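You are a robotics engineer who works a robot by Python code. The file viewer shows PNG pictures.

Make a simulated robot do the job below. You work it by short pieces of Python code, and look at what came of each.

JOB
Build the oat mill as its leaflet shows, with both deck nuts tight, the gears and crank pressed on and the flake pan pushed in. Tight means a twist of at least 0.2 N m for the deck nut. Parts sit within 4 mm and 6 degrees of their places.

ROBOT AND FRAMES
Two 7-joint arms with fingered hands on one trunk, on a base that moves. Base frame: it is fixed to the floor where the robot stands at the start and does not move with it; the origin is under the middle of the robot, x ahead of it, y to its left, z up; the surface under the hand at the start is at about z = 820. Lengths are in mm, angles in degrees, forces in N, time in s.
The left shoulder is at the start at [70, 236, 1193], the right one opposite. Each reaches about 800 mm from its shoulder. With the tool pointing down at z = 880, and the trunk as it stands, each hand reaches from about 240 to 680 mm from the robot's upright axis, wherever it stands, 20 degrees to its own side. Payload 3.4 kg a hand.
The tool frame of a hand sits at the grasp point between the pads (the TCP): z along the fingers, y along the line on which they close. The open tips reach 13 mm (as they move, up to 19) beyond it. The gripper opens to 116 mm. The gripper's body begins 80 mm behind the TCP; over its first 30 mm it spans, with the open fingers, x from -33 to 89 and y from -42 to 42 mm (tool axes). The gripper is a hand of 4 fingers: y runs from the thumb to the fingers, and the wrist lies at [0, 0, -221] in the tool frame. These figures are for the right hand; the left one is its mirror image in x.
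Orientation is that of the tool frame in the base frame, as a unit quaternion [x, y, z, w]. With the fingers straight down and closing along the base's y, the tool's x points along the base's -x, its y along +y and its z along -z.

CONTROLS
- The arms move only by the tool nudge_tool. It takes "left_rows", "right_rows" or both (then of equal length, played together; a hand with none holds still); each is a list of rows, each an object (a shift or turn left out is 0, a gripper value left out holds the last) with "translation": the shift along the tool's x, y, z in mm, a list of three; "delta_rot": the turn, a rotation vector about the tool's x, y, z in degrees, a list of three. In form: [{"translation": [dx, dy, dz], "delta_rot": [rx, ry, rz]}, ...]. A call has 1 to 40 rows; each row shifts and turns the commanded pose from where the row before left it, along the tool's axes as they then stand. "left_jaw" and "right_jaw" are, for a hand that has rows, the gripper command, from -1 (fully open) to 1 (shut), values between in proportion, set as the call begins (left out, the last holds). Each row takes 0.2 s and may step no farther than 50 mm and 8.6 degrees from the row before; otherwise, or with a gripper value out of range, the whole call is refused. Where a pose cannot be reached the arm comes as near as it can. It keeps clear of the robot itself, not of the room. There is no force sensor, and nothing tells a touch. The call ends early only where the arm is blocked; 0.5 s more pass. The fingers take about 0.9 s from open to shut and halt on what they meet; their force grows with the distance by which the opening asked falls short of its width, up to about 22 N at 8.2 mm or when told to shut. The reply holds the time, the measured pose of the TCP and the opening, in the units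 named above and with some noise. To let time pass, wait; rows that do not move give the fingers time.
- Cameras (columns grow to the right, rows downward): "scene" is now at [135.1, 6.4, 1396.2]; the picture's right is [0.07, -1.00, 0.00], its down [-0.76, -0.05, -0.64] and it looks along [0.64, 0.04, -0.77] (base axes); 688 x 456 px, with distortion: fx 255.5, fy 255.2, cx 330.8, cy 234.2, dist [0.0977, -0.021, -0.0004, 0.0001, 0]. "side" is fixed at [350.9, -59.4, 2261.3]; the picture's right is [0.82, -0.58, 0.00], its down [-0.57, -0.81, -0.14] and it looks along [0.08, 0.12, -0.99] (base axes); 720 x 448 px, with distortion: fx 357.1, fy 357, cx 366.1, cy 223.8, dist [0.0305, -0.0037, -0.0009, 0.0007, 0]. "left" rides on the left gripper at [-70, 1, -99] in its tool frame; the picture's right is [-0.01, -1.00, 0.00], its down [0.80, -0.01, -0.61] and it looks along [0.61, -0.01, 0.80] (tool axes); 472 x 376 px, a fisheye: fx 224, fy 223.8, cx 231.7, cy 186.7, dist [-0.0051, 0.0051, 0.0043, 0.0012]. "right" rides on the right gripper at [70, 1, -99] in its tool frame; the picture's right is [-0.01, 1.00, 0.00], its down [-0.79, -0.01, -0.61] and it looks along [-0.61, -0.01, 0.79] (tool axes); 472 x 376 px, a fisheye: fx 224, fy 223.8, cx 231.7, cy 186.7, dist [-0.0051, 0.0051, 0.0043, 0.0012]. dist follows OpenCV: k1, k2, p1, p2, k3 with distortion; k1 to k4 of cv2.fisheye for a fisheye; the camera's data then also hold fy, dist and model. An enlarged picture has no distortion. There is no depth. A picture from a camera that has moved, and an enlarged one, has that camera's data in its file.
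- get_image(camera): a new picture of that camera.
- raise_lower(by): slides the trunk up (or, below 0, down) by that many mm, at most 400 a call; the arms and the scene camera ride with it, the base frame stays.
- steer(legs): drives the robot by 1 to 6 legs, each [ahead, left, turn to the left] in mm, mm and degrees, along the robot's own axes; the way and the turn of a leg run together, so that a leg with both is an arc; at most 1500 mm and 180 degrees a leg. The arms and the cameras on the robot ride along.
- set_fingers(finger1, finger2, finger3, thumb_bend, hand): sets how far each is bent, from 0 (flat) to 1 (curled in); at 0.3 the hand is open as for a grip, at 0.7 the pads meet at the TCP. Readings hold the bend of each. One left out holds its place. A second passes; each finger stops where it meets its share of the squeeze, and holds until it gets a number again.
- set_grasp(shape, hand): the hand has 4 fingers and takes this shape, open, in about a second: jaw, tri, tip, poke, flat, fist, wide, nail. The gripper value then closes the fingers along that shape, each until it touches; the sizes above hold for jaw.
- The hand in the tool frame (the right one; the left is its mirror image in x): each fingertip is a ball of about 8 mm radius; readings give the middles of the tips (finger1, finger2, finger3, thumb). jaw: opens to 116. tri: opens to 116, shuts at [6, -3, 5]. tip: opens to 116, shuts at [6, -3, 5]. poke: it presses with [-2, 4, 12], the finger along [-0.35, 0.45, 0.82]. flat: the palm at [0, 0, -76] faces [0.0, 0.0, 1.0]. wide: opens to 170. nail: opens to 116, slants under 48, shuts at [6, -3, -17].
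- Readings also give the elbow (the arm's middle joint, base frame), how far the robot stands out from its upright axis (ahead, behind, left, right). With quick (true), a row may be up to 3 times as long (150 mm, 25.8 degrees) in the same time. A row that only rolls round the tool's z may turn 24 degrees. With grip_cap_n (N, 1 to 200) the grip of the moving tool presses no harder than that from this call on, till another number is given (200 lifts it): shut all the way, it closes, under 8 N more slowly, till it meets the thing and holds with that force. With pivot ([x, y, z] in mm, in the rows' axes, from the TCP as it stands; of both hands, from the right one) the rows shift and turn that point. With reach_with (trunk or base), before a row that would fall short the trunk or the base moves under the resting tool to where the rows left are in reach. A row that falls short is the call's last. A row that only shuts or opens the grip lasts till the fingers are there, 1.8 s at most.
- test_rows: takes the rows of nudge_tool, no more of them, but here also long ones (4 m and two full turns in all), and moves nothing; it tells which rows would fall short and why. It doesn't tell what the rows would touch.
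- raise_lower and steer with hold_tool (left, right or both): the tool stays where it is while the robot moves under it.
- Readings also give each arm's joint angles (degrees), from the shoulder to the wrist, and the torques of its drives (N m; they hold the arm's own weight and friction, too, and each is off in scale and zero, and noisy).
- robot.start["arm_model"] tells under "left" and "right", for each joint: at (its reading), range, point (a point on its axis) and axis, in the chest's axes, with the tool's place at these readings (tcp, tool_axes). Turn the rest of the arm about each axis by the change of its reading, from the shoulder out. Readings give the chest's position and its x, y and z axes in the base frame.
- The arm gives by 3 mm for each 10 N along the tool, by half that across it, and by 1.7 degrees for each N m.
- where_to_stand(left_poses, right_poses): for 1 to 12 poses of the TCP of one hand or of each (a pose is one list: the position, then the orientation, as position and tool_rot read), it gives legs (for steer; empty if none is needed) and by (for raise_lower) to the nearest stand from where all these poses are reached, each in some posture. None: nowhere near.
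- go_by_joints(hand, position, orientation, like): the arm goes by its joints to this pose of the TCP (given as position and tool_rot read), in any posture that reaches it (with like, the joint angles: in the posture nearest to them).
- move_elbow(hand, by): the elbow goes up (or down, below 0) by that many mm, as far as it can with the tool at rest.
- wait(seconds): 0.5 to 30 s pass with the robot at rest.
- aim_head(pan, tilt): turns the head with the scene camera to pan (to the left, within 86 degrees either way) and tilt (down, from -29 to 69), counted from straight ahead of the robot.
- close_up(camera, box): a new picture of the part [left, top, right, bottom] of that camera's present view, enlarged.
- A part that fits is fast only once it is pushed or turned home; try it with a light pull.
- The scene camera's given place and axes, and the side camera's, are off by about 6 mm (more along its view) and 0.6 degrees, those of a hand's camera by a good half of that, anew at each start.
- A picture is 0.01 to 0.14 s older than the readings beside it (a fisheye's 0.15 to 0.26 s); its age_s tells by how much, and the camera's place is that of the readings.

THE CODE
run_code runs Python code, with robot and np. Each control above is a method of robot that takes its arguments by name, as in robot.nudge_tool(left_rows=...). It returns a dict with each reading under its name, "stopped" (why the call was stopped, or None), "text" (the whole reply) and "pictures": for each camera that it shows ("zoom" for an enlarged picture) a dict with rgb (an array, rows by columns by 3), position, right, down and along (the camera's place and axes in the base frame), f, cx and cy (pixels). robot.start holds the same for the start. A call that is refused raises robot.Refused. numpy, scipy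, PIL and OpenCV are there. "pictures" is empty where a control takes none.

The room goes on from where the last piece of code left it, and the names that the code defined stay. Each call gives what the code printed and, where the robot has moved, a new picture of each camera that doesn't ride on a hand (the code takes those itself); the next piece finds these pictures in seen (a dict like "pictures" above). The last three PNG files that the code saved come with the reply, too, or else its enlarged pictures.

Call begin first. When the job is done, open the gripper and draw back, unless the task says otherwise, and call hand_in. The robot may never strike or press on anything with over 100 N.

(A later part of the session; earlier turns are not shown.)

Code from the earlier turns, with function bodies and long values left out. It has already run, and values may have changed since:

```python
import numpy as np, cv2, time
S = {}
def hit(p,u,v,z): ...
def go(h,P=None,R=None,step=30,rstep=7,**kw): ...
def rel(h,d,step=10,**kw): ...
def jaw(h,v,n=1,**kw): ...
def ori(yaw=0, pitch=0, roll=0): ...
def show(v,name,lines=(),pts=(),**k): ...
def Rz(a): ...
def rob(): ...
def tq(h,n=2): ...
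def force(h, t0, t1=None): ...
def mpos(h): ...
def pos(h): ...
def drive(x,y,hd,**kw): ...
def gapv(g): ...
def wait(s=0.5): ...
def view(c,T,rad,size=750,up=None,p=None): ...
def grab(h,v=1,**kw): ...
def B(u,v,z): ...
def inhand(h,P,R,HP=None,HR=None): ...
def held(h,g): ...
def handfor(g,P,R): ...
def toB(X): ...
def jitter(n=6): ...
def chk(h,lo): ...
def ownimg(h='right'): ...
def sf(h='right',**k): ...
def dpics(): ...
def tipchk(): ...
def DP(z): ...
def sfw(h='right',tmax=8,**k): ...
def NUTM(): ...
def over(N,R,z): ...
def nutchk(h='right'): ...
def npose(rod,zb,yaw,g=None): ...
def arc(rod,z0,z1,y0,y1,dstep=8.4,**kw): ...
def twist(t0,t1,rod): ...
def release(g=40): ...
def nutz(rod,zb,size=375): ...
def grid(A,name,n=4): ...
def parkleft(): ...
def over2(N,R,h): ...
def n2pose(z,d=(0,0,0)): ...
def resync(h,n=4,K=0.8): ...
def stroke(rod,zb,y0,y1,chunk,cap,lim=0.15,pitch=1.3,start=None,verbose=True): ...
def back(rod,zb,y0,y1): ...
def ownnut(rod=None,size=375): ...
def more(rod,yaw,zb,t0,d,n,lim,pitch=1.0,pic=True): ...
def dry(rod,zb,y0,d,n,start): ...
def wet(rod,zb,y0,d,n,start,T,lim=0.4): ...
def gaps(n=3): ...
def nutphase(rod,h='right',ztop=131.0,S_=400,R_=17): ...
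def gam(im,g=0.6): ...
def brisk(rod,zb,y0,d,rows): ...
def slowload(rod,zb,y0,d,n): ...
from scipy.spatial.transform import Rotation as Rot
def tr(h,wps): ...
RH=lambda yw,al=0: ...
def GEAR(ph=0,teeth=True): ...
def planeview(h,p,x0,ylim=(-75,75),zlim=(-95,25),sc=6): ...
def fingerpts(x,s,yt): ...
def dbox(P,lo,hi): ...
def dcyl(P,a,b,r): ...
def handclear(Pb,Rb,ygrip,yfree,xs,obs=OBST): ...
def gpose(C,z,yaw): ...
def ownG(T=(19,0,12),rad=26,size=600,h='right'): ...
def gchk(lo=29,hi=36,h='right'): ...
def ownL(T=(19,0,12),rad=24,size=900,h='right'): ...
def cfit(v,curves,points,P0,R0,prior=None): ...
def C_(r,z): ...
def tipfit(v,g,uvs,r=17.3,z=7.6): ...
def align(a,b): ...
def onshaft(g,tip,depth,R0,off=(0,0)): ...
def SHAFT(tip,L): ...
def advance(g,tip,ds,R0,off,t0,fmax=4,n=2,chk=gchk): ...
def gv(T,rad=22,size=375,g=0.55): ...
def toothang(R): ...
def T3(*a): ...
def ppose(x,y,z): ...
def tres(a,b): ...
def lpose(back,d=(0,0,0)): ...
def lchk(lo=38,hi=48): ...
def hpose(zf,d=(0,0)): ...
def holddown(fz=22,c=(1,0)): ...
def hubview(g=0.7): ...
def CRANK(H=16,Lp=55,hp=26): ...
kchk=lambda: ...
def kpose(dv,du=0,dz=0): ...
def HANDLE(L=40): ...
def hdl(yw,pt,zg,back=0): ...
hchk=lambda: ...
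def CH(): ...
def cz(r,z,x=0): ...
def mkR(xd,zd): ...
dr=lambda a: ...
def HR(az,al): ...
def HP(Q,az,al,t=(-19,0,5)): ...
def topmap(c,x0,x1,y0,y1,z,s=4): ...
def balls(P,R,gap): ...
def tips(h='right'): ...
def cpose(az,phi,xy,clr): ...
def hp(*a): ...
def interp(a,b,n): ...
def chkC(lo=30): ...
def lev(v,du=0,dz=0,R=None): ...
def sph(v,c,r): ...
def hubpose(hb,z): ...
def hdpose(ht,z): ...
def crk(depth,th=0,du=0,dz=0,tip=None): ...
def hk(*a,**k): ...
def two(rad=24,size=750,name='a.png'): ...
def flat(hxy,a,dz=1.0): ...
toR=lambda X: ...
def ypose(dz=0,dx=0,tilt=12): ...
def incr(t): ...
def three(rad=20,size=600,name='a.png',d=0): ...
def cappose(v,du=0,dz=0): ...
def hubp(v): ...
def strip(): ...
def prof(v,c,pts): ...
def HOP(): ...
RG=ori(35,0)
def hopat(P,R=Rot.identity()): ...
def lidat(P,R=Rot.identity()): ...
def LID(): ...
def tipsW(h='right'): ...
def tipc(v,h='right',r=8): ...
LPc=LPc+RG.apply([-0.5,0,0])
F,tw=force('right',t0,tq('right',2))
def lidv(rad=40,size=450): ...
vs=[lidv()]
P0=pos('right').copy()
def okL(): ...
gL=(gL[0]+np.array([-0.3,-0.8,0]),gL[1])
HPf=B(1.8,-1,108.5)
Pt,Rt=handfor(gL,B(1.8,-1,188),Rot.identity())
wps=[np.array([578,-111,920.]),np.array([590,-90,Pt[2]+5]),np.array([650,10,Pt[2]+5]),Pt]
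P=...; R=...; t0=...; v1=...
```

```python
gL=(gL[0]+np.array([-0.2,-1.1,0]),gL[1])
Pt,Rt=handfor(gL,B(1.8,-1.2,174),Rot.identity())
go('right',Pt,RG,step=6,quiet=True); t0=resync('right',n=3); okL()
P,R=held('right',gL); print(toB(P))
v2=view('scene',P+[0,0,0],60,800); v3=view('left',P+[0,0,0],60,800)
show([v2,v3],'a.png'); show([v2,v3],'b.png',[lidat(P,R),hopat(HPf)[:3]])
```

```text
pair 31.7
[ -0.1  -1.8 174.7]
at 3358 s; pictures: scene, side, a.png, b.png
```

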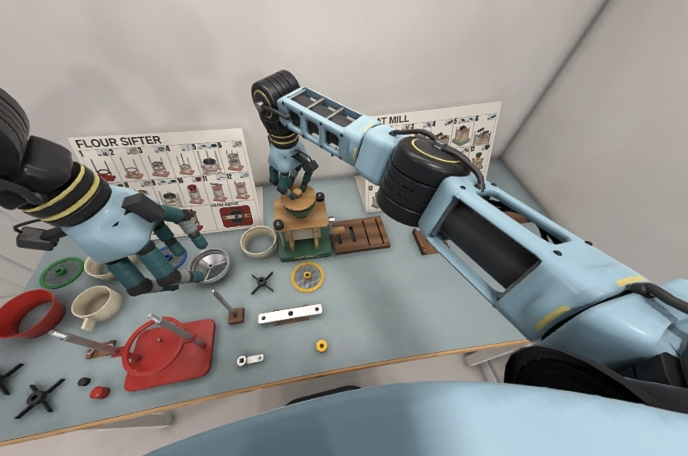

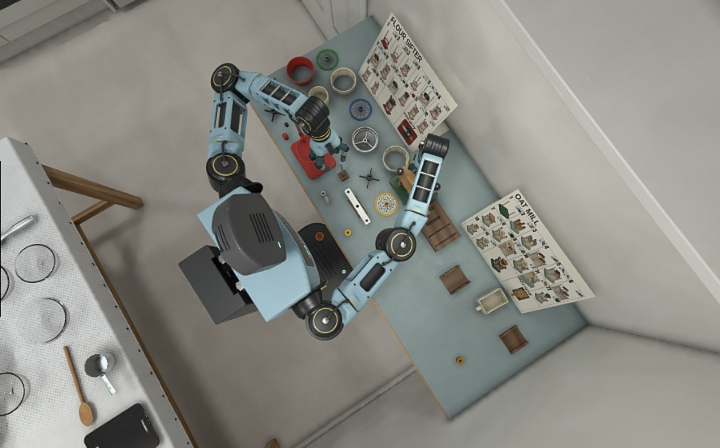

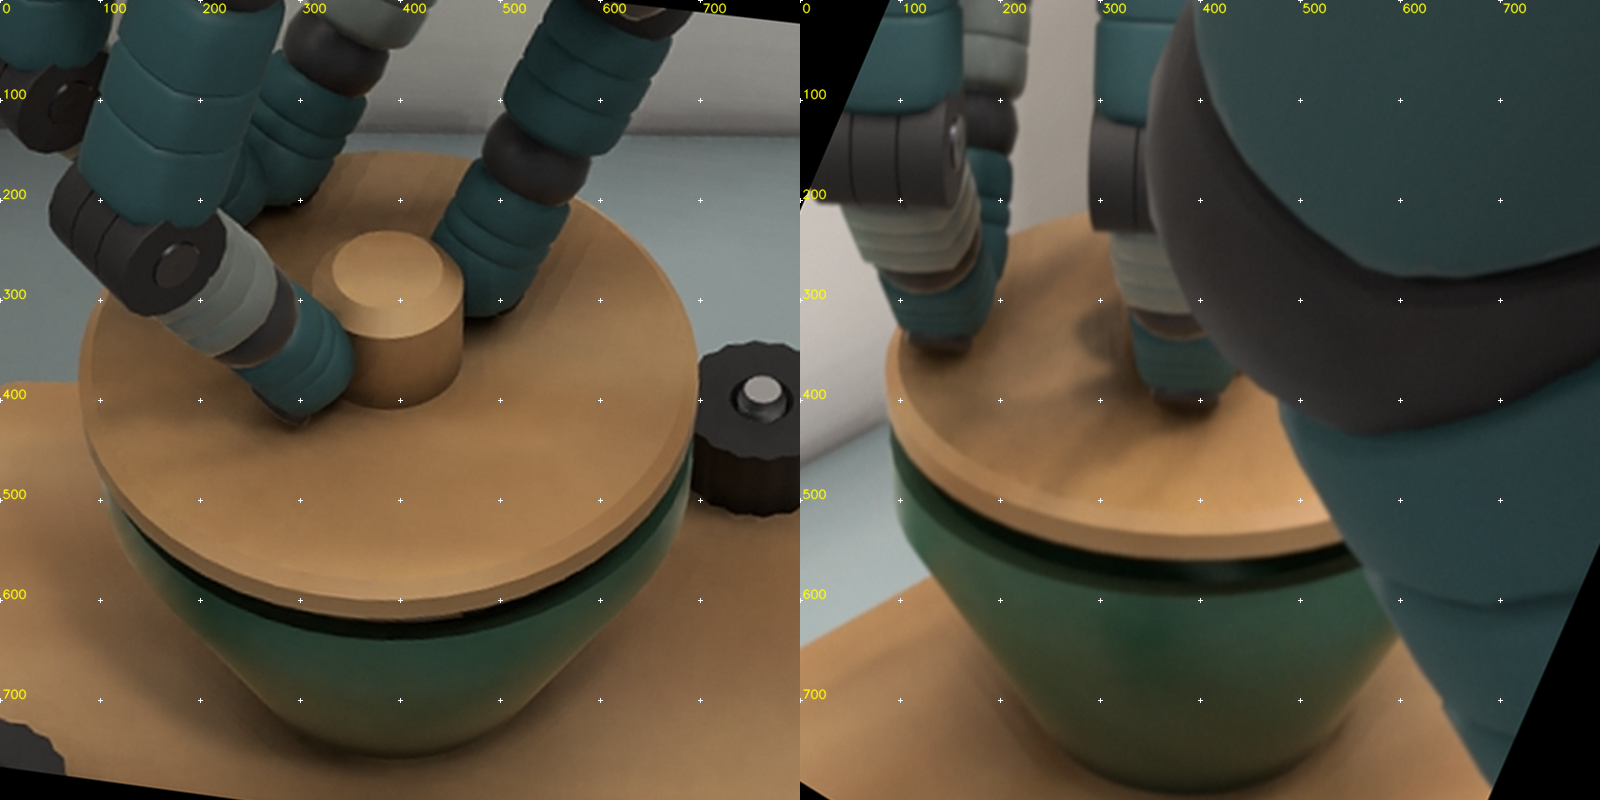

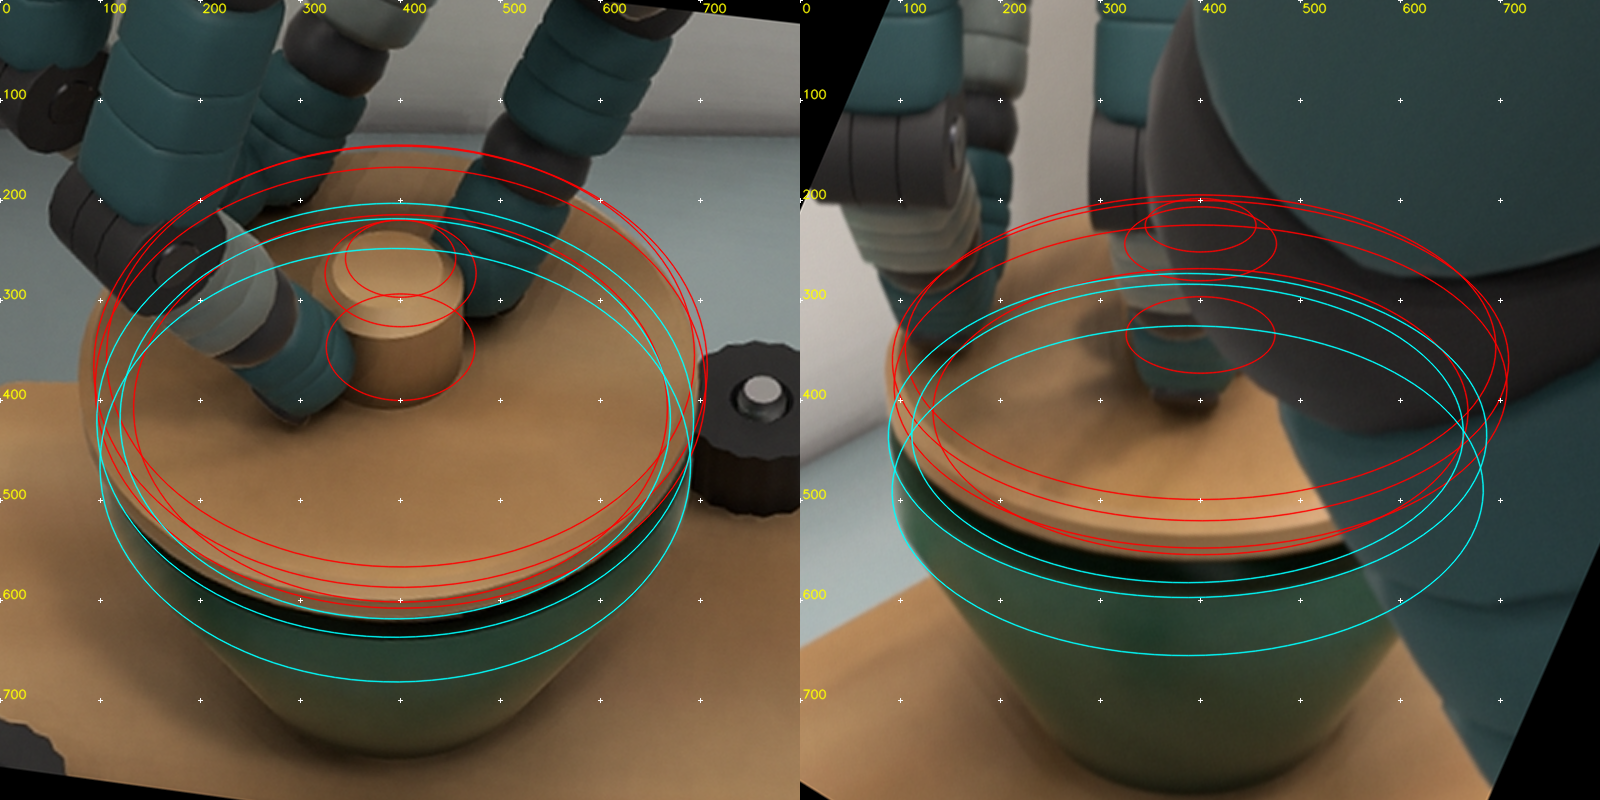

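```python
rel('right',[2.2,-1.2,-1.5],touch=True,quiet=True); t0=tq('right',2)
P,R=held('right',gL)
v2=view('scene',HPf+[0,0,64],60,700); v3=view('left',HPf+[0,0,64],60,700); show([v2,v3],'a.png')
for i in range(5):
    rel('right',[0,0,-2],touch=True,quiet=True); F,tw=force('right',t0,tq('right',2))
    P,R=held('right',gL); print(toB(P),mpos('right')-pos('right'),F.round(1)); okL()
    if F[2]<-2: break
v2=view('scene',HPf+[0,0,64],60,700); v3=view('left',HPf+[0,0,64],60,700); show([v2,v3],'b.png')
```

```text
[  2.2  -2.9 171.2] [ 0.9 -0.3 -0. ] [-0.2 -0.2  0.5]
pair 31.7
[  2.2  -2.9 169.2] [ 1.9 -0.5  0.9] [ 0.1 -0.  -0.1]
pair 31.7
[  2.2  -2.9 167.2] [ 2.2 -0.2  0.7] [ 0.   0.  -0.3]
pair 31.7
[  2.2  -2.9 165.2] [ 0.2  0.8 -0.3] [ 0.1  0.1 -0.5]
pair 31.7
[  2.2  -2.9 163.2] [0.  0.7 1.1] [-0.6  0.1 -4.1]
pair 31.7
at 3368 s; pictures: scene, side, a.png, b.png
```

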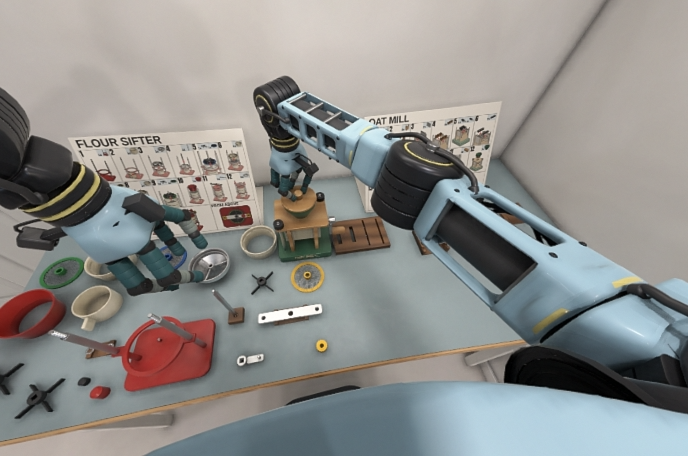

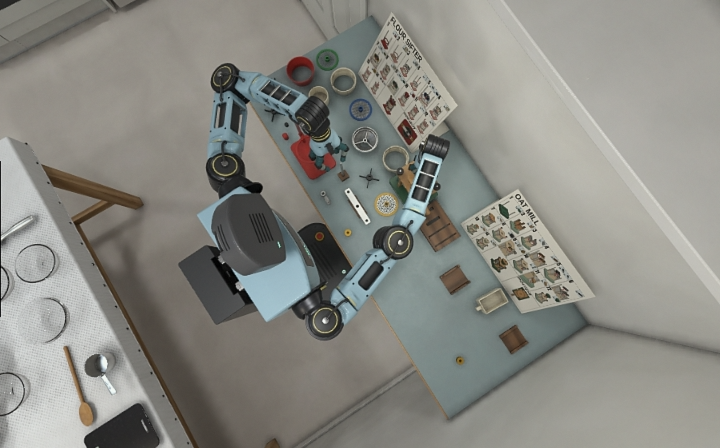

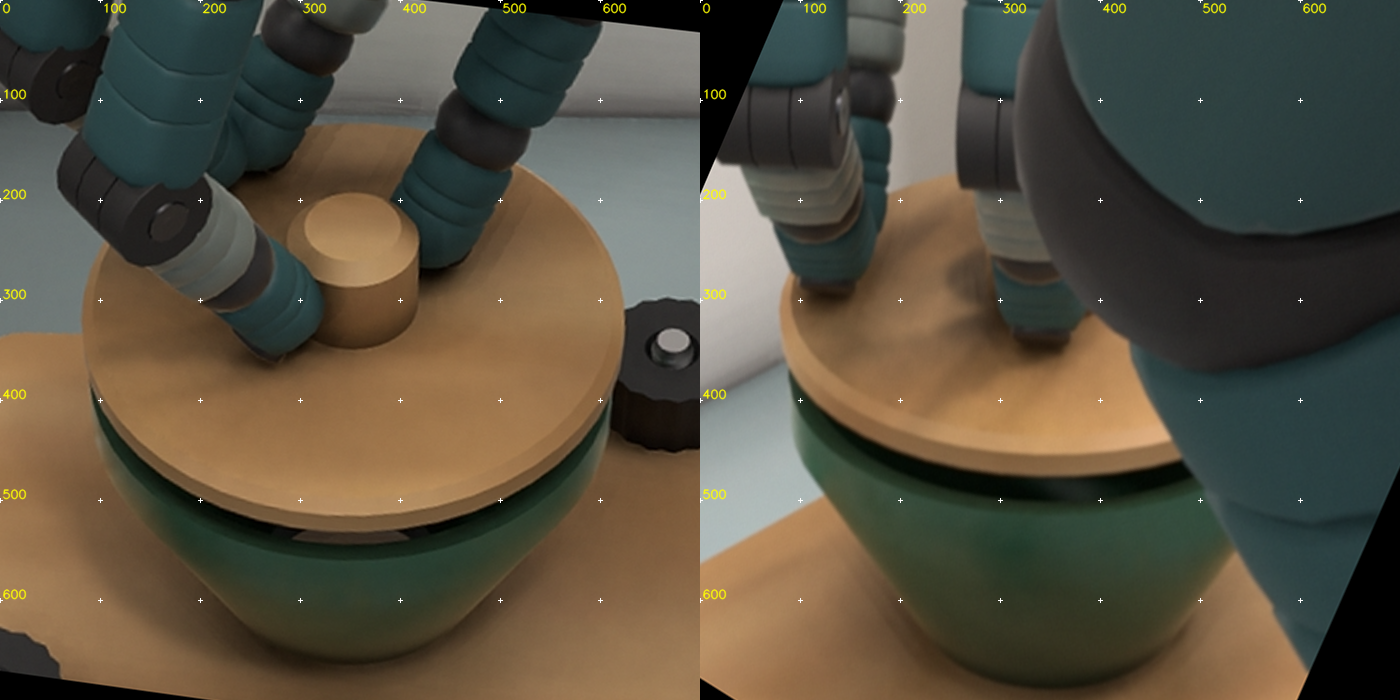

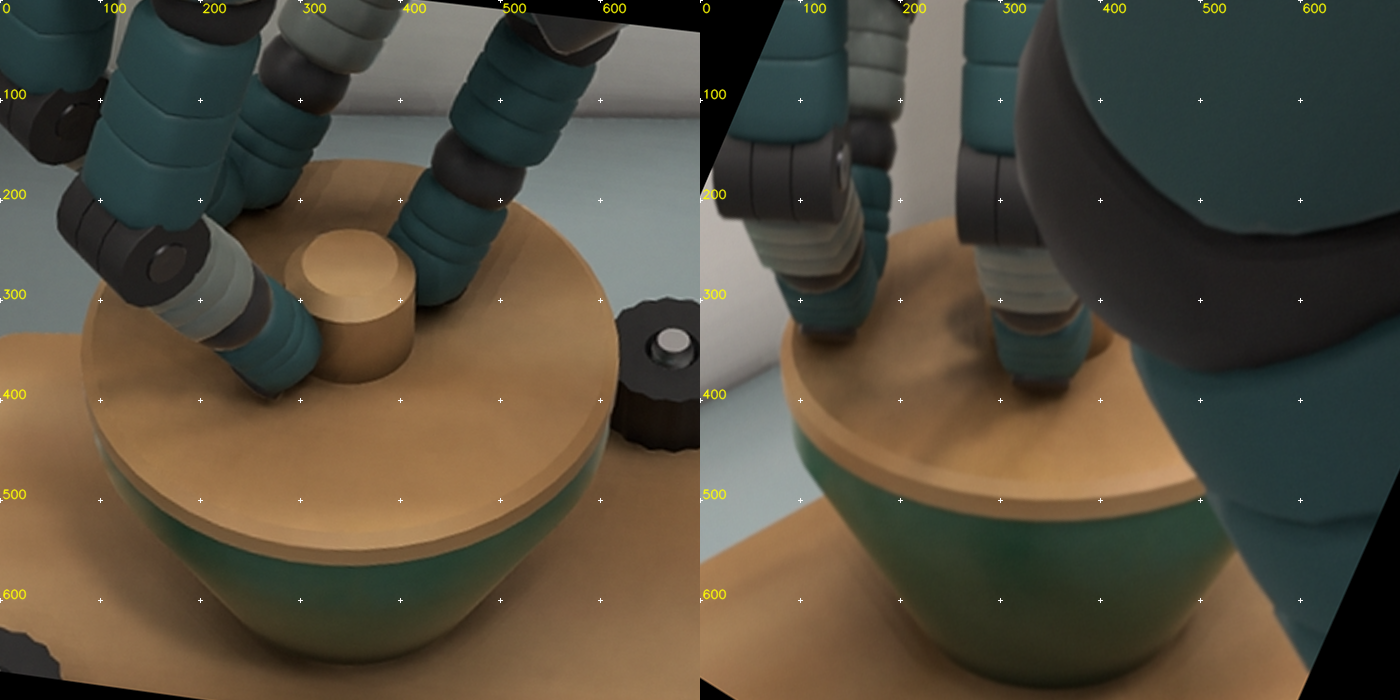

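```python
rel('right',[0,0,2.0],touch=True,quiet=True)
jaw('right',gapv(42),touch=True,quiet=True); wait(0.6); print(S['right_fingertips'])
rel('right',[0,0,15],quiet=True); rel('right',[0,0,25],quiet=True)
LPf=B(1.8,-1.3,164.5)
go('right',np.array([620,0,1095.]),RG,quiet=True)
v1=view('right',LPf+[0,0,-10],75,600); v2=view('scene',LPf+[0,0,-10],75,600); v3=view('left',LPf+[0,0,-10],75,600)
show([v1,v2,v3],'a.png'); show([v1,v2,v3],'b.png',[lidat(LPf),hopat(HPf)[2:4]])
```

```text
[[19.2, 28.7, 4.1], [-19.0, 28.8, 4.1], [-18.4, -27.9, 4.3], [19.6, -28.0, 4.2]]
at 3375 s; pictures: scene, side, a.png, b.png
```

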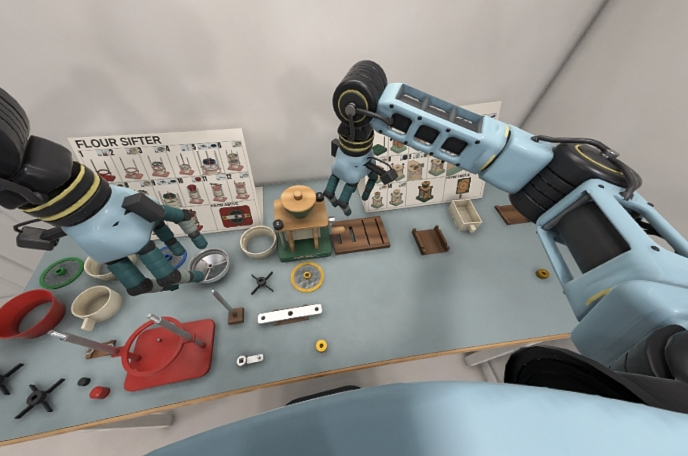

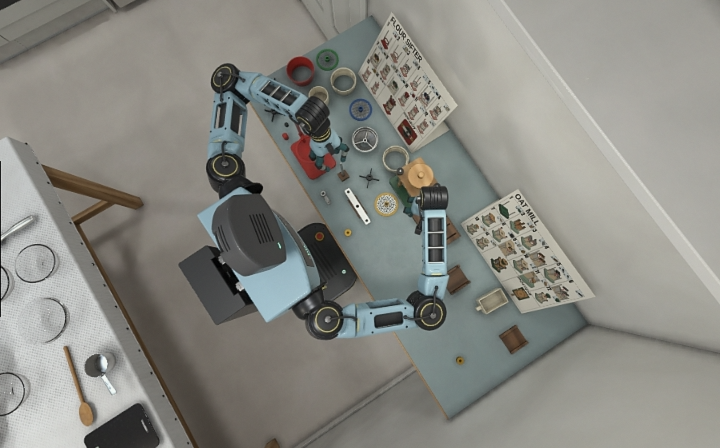

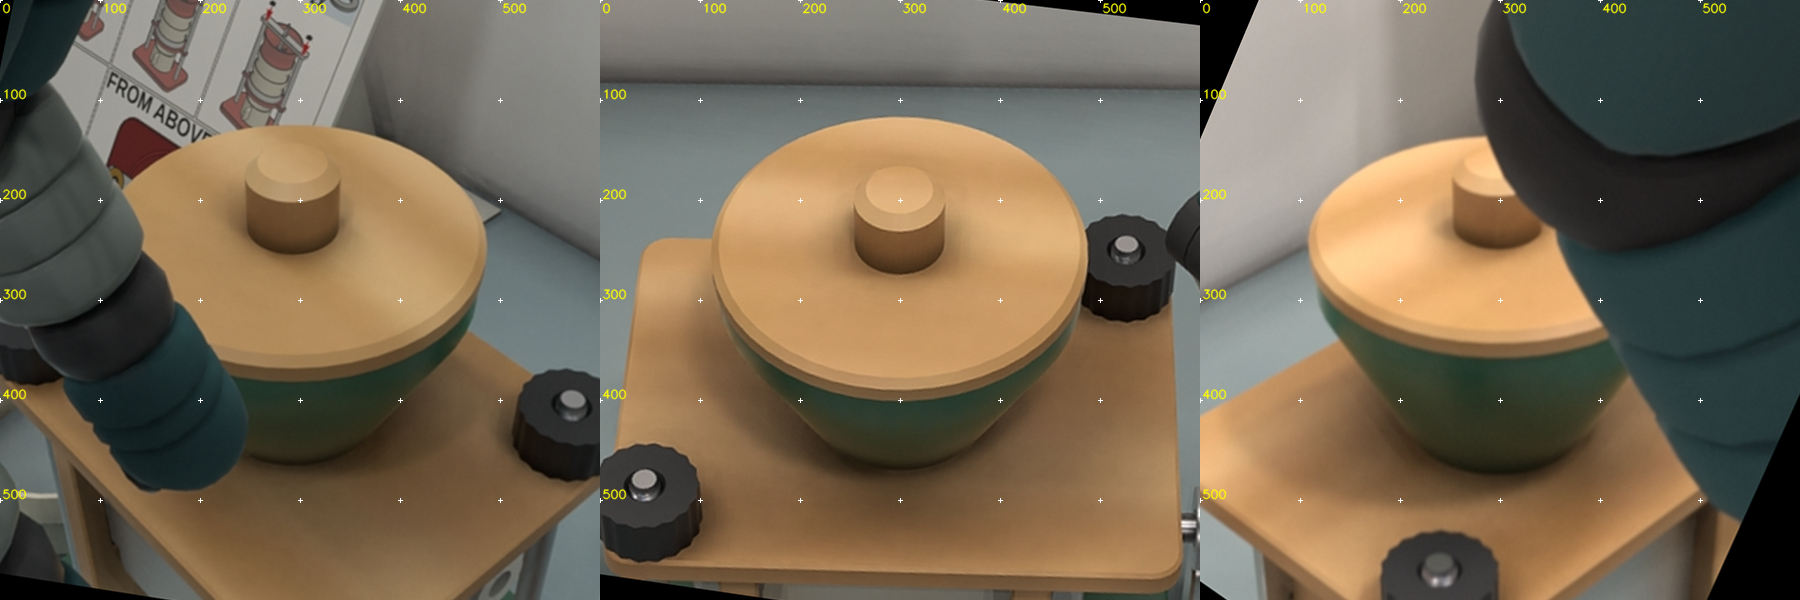

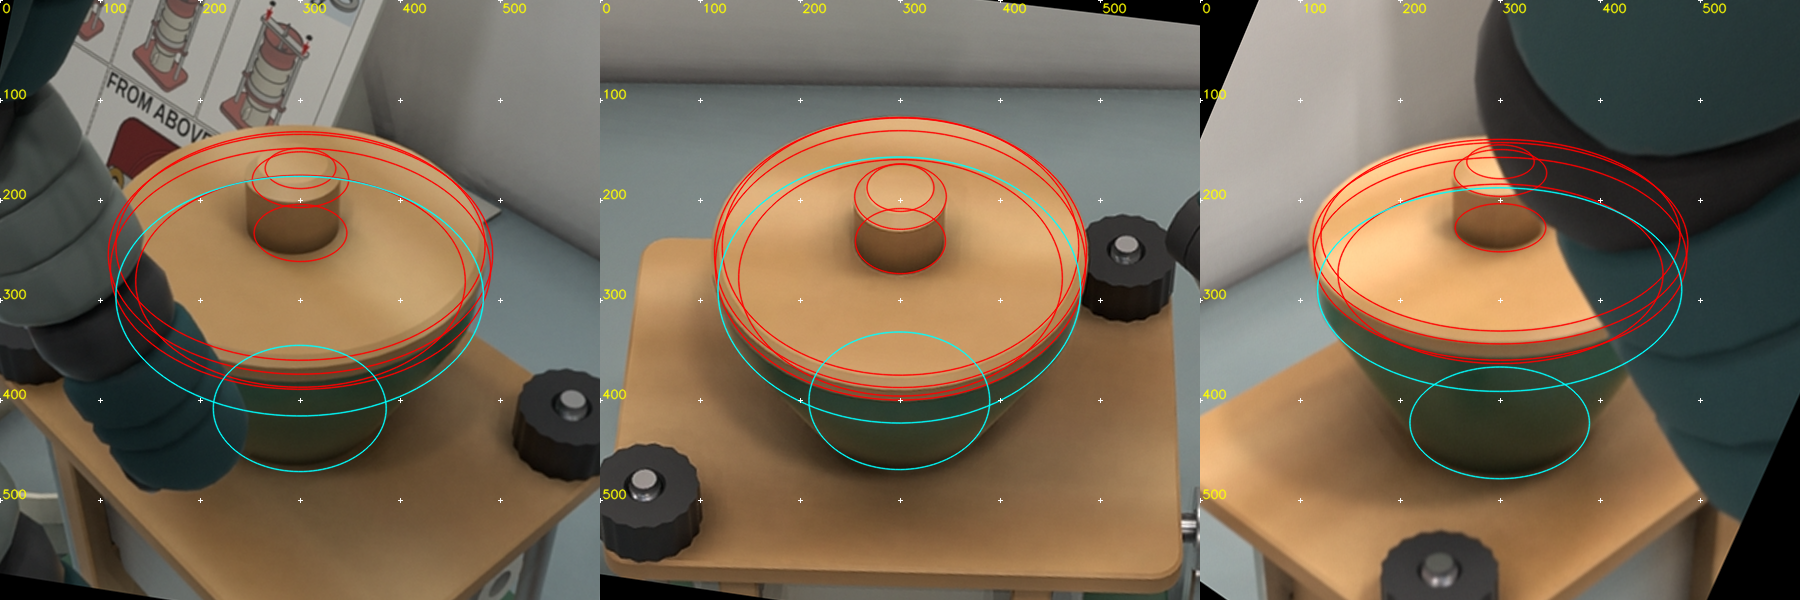

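```python
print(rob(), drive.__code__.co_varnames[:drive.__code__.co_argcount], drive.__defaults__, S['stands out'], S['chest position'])
go('right',np.array([600,-90,1095.]),ori(10,0),quiet=True)
drive(170,10,0)
print(rob(),pos('right'),pos('left'))
v=view('scene',np.array([690,-438,840.]),90,700); v4=view('side',np.array([690,-438,840.]),90,700); show([v,v4],'a.png')
```

```text
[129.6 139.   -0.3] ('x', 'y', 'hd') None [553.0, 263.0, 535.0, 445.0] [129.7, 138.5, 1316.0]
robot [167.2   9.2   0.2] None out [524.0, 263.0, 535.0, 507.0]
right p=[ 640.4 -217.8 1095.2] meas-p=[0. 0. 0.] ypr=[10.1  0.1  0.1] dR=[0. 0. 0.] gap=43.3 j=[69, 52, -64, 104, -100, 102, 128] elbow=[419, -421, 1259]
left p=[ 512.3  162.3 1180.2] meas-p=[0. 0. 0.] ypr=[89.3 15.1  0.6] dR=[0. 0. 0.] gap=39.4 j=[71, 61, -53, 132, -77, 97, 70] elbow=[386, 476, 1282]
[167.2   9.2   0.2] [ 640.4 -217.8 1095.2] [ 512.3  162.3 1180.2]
at 3378 s; pictures: scene, side, a.png
```

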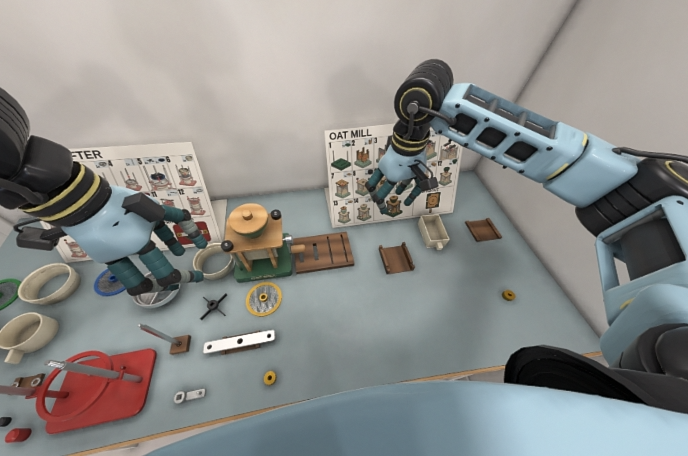

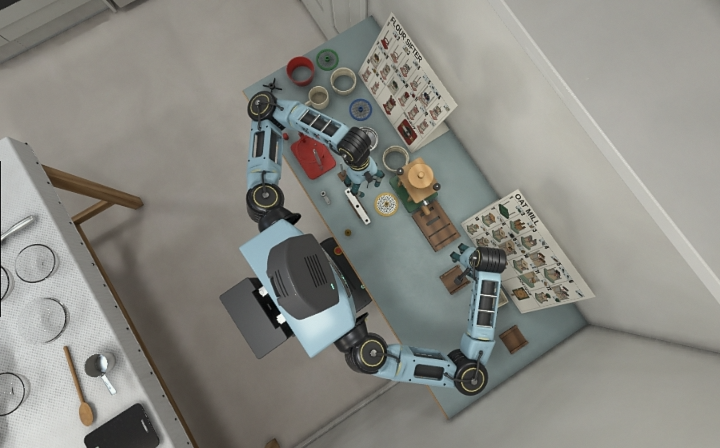

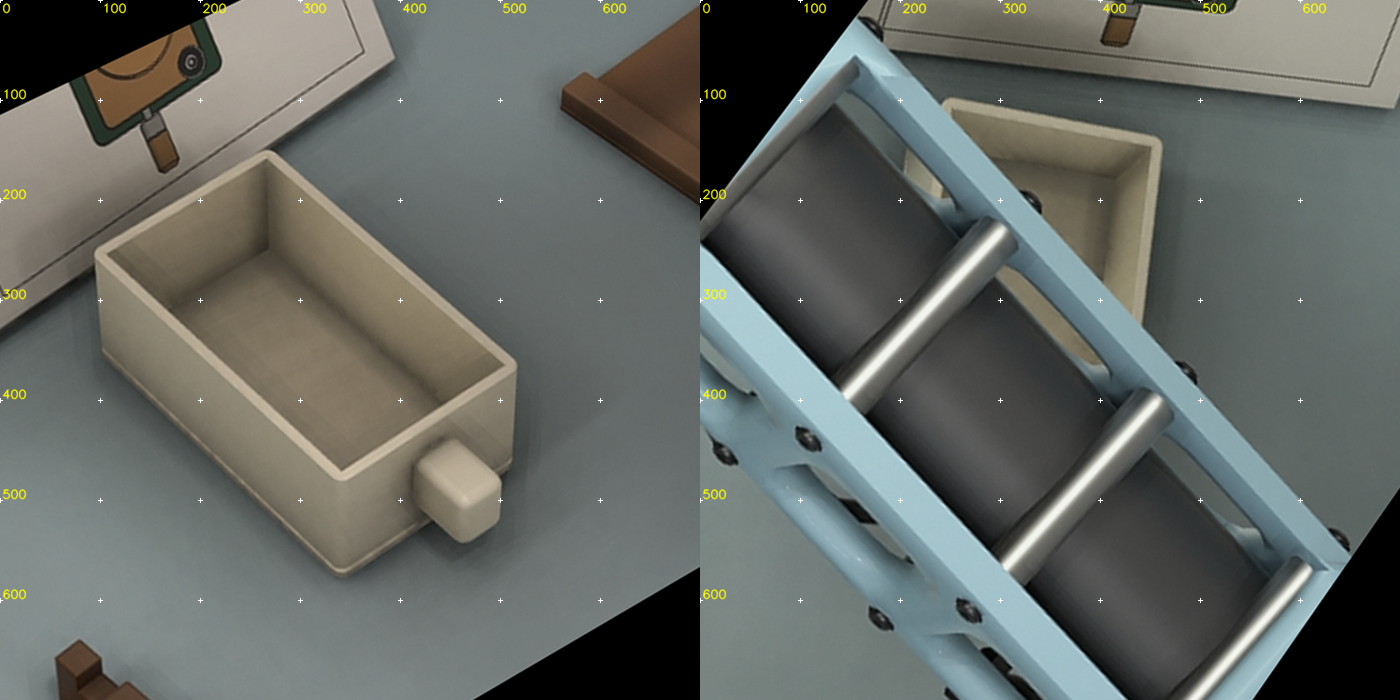

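```python
vs_=v
print(tr('right',[(np.array([600,-425,1000.]),ori(-5,-10))]))
go('right',np.array([600,-425,1000.]),ori(-5,-10)); resync('right',n=3)
a=view('scene',np.array([795,-235,880.]),55,750); b=view('right',np.array([800,-335,890.]),65,750); c=view('right',np.array([800,-470,890.]),65,750)
show([a,b],'a.png'); show(c,'b.png')
vp1=view('right',np.array([690,-438,840.]),80,800); show(vp1,'c.png')
```

```text
every row is in reach
right p=[ 601.2 -426.2 1000. ] meas-p=[ 0.4 -0.4  0. ] ypr=[-5.  -9.9 -0. ] dR=[-0.  0. -0.] gap=43.3 j=[49, 87, -65, 107, -102, 67, 117] elbow=[277, -499, 1297]
at 3383 s; pictures: scene, side, a.png, b.png, c.png
```

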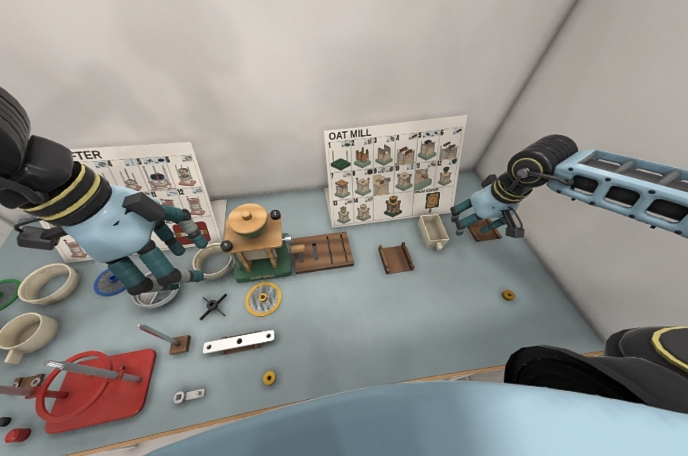

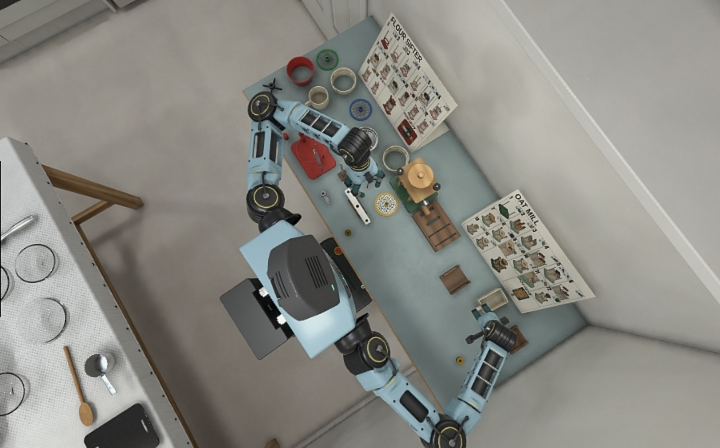

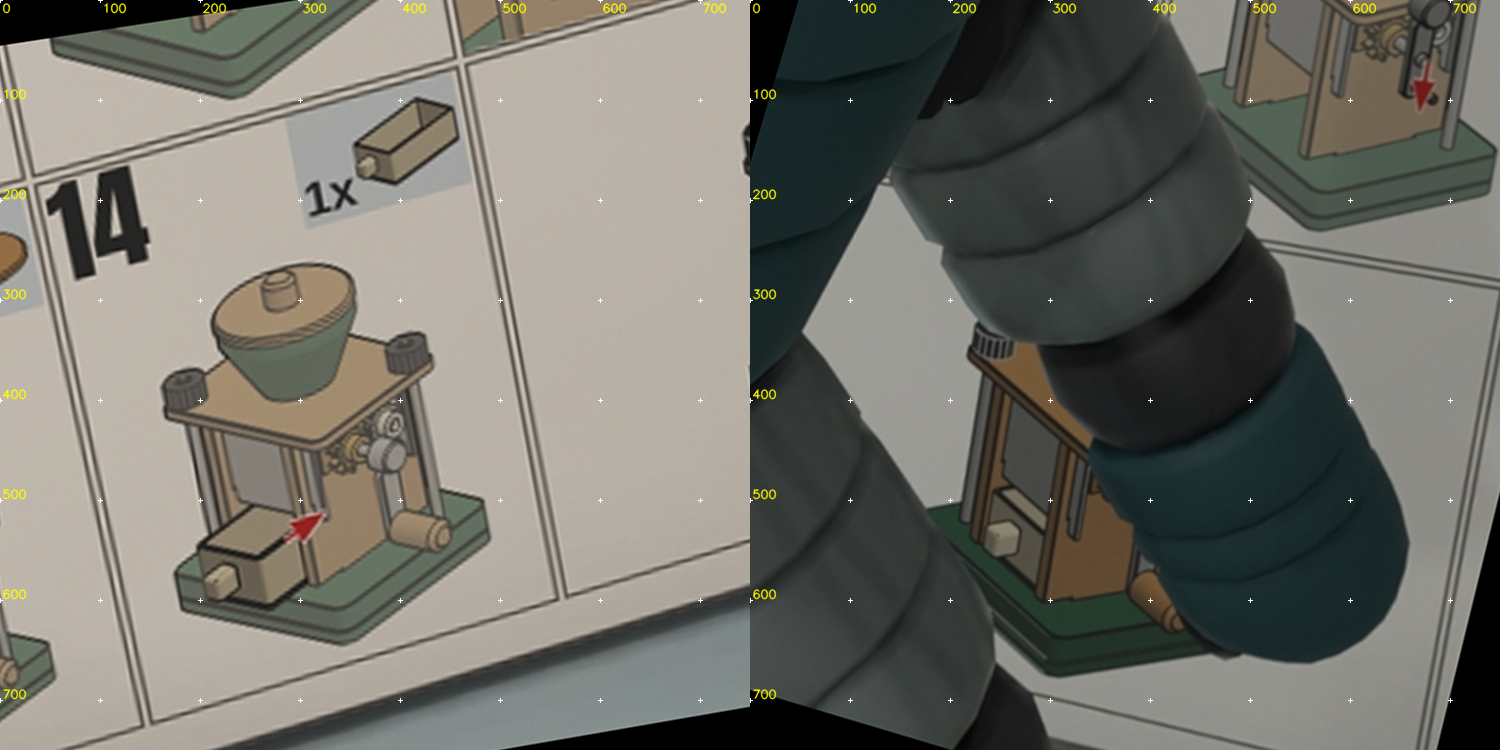

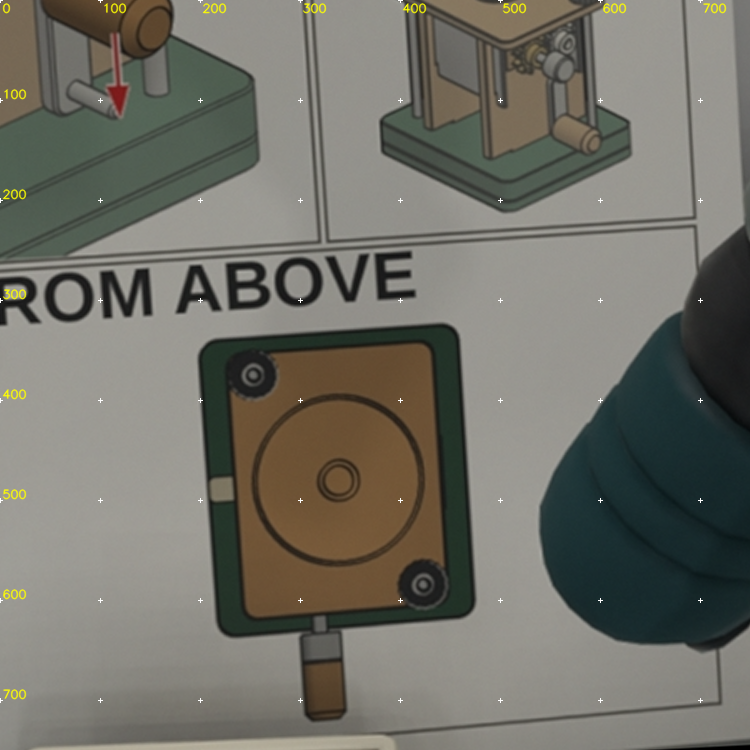

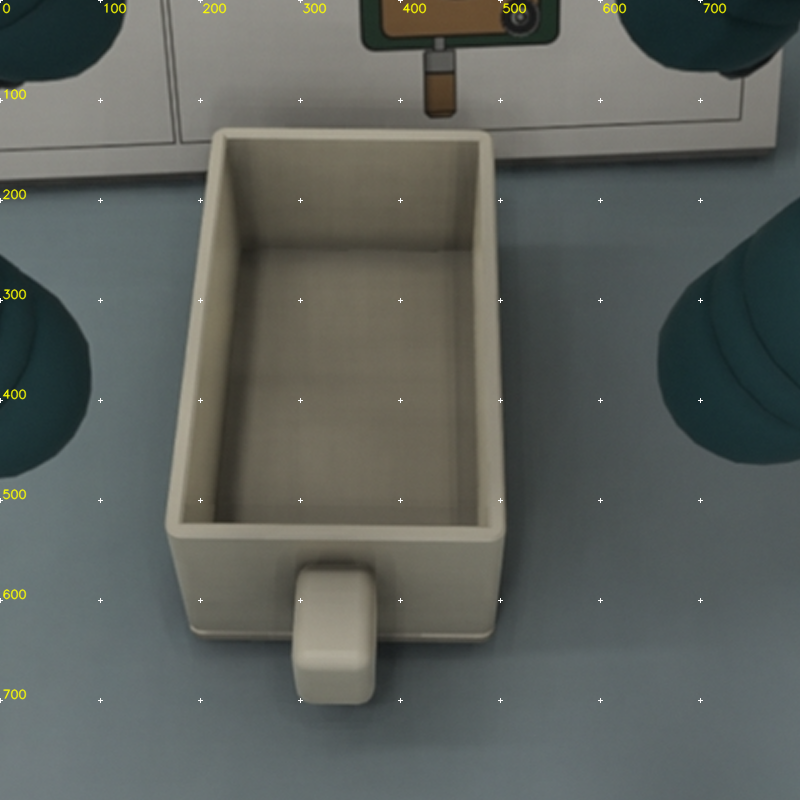

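```python
def ray(v,u,w):
    a=np.array(v['along'])+(u-v['cx'])/v['f']*np.array(v['right'])+(w-v['cy'])/v['f']*np.array(v['down']); return np.array(v['position'],float),a/np.linalg.norm(a)
def tri(*obs):
    A=np.zeros((3,3));b=np.zeros(3)
    rs=[ray(*o) for o in obs]
    for c,d in rs: M=np.eye(3)-np.outer(d,d); A+=M; b+=M@c
    X=np.linalg.solve(A,b); return X,max(np.linalg.norm(np.cross(X-c,d)) for c,d in rs)
for n,a,b in [('FL',(96,255),(214,128)),('FR',(268,151),(493,131)),('NR',(517,366),(506,538)),('NL',(341,481),(165,537)),('NLb',(341,577),(191,638)),('NRb',(512,466),(493,641)),
   ('kTL',(464,506),(293,665)),('kTR',(501,478),(376,665)),('kBL',(465,543),(296,703)),('kBR',(499,519),(374,703)),('rL',(415,461),(297,568)),('rR',(452,437),(376,568))]:
    X,e=tri((vs_,*a),(vp1,*b)); print(n,X.round(1),round(e,1))
```

```text
FL [ 748.  -404.7  860.8] 1.0
FR [ 743.3 -463.1  858.5] 1.0
NR [ 646.2 -451.9  856.8] 0.3
NL [ 651.1 -393.1  859.8] 0.1
NLb [ 651.3 -393.3  821.4] 0.0
NRb [ 645.8 -451.6  818. ] 0.3
kTL [ 629.1 -413.3  850.6] 0.2
kTR [ 629.  -427.4  848.4] 0.2
kBL [ 628.1 -413.   837.2] 0.3
kBR [ 628.7 -426.8  833.2] 0.0
rL [ 647.1 -415.2  851.4] 0.3
rR [ 647.4 -429.2  848.2] 0.4
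at 3383 s; pictures: none, as the robot has not moved
```

```python
for z in (858,859,860):
    c=np.array([hit(vp1,*p,z) for p in [(214,128),(493,131),(506,538),(165,537)]]); c2=np.array([hit(vs_,*p,z) for p in [(96,255),(268,151),(517,366),(341,481)]])
    for cc in (c,c2): print(z,cc.mean(0).round(1),[round(np.linalg.norm(cc[i]-cc[(i+1)%4]),1) for i in range(4)],np.degrees(np.arctan2(*(cc[0]+cc[1]-cc[2]-cc[3])[[1,0]])).round(1))
print(hit(vp1,191,638,820),hit(vp1,493,641,820))
def bx(x0,x1,y0,y1,z0,z1):
    a=np.array([[x0,y0],[x1,y0],[x1,y1],[x0,y1],[x0,y0]],float)
    return [np.c_[a,np.full(5,z0)],np.c_[a,np.full(5,z1)]]+[np.array([[*p,z0],[*p,z1]]) for p in a[:4]]
def PAN(): return bx(-50,50,-30,30,0,39)+bx(-70,-50,-7,7,14,30)
def panat(P,R): return [np.array(P)+R.apply(l) for l in PAN()]
PP=np.array([697,-428,820.]); PR=Rz(-5.5)
show([vp1],'a.png',[panat(PP,PR)]); show([vs_],'b.png',[panat(PP,PR)])
```

```text
858 [ 698.9 -428.3  858. ] [np.float64(59.4), np.float64(99.9), np.float64(59.2), np.float64(100.6)] -6.8
858 [ 697.2 -428.4  858. ] [np.float64(57.3), np.float64(98.1), np.float64(57.3), np.float64(97.6)] -6.8
859 [ 698.1 -428.3  859. ] [np.float64(59.1), np.float64(99.5), np.float64(59.0), np.float64(100.2)] -6.8
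859 [ 696.6 -427.7  859. ] [np.float64(57.2), np.float64(98.0), np.float64(57.2), np.float64(97.4)] -6.8
860 [ 697.3 -428.2  860. ] [np.float64(58.9), np.float64(99.0), np.float64(58.7), np.float64(99.7)] -6.8
860 [ 695.9 -427.1  860. ] [np.float64(57.2), np.float64(97.8), np.float64(57.1), np.float64(97.3)] -6.8
[ 652.  -393.1  820. ] [ 645.1 -451.4  820. ]
at 3383 s; pictures: a.png, b.png
```

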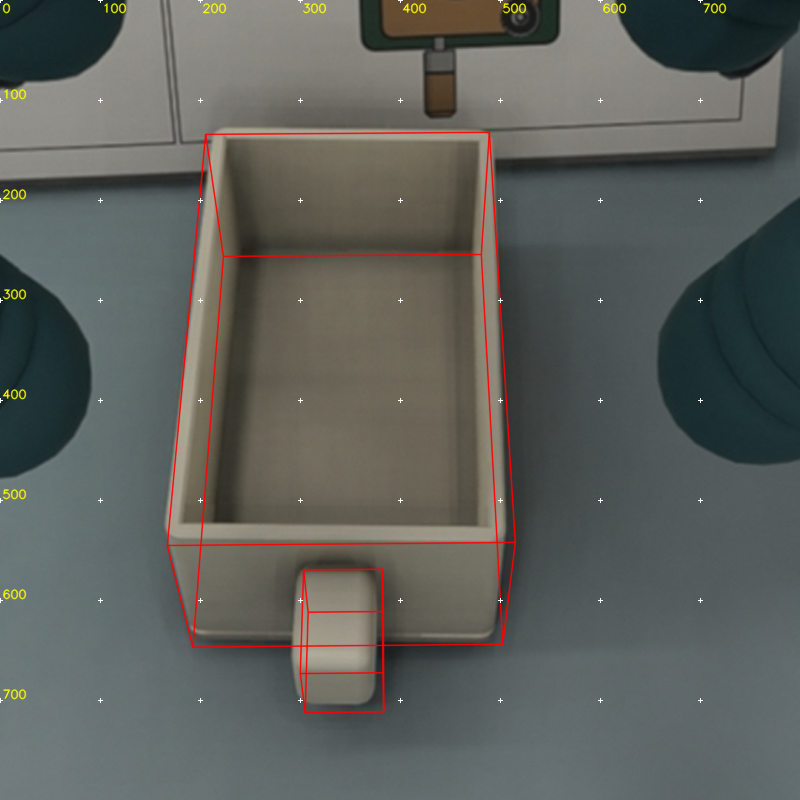

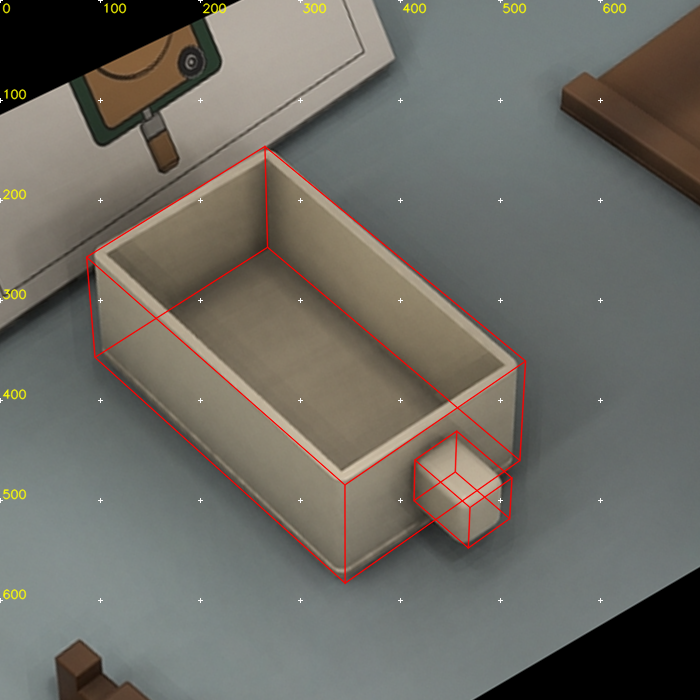

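```python
def PAN(): return bx(-50,50,-29.6,29.6,0,39.5)+bx(-69,-50,-7,7,14,30)
PP=np.array([697.8,-428.2,820.]); PR=Rz(-6.8)
RP=ori(-6.8,-28); print(RP.apply([0,0,1]),RP.apply([1,0,0]))
TP=PP+PR.apply([-27,0,21.5])-RP.apply([0,0,5]); print(TP)
print(tr('right',[(TP+[-20,0,70],RP),(TP+[0,0,30],RP),(TP,RP),(TP+[0,0,80],RP)]))
jaw('right',gapv(82),quiet=True,grip_cap_n=200)
go('right',TP+[-10,0,70],RP); go('right',TP+[0,0,35],RP,step=15); resync('right',n=3)
v1=view('right',PP+[-20,0,25],80,800); v2=view('scene',PP+[-20,0,25],90,800)
show([v1,v2],'a.png',[panat(PP,PR)])
```

```text
[ 0.5 -0.1 -0.9] [-0.9  0.1 -0.5]
[ 668.7 -424.7  845.9]
every row is in reach
right p=[ 657.9 -424.1  916. ] meas-p=[-1.   0.8  0.1] ypr=[ -6.7 -28.    0.1] dR=[0.1 0.  0.1] gap=80.6 j=[40, 78, -70, 99, -127, 40, 133] elbow=[296, -488, 1258]
right p=[ 668.5 -424.7  880.6] meas-p=[-0.3  0.  -0.7] ypr=[ -6.7 -28.    0. ] dR=[ 0.1 -0.   0.2] gap=80.6 j=[40, 72, -74, 91, -128, 36, 133] elbow=[315, -480, 1240]
at 3388 s; pictures: scene, side, a.png
```

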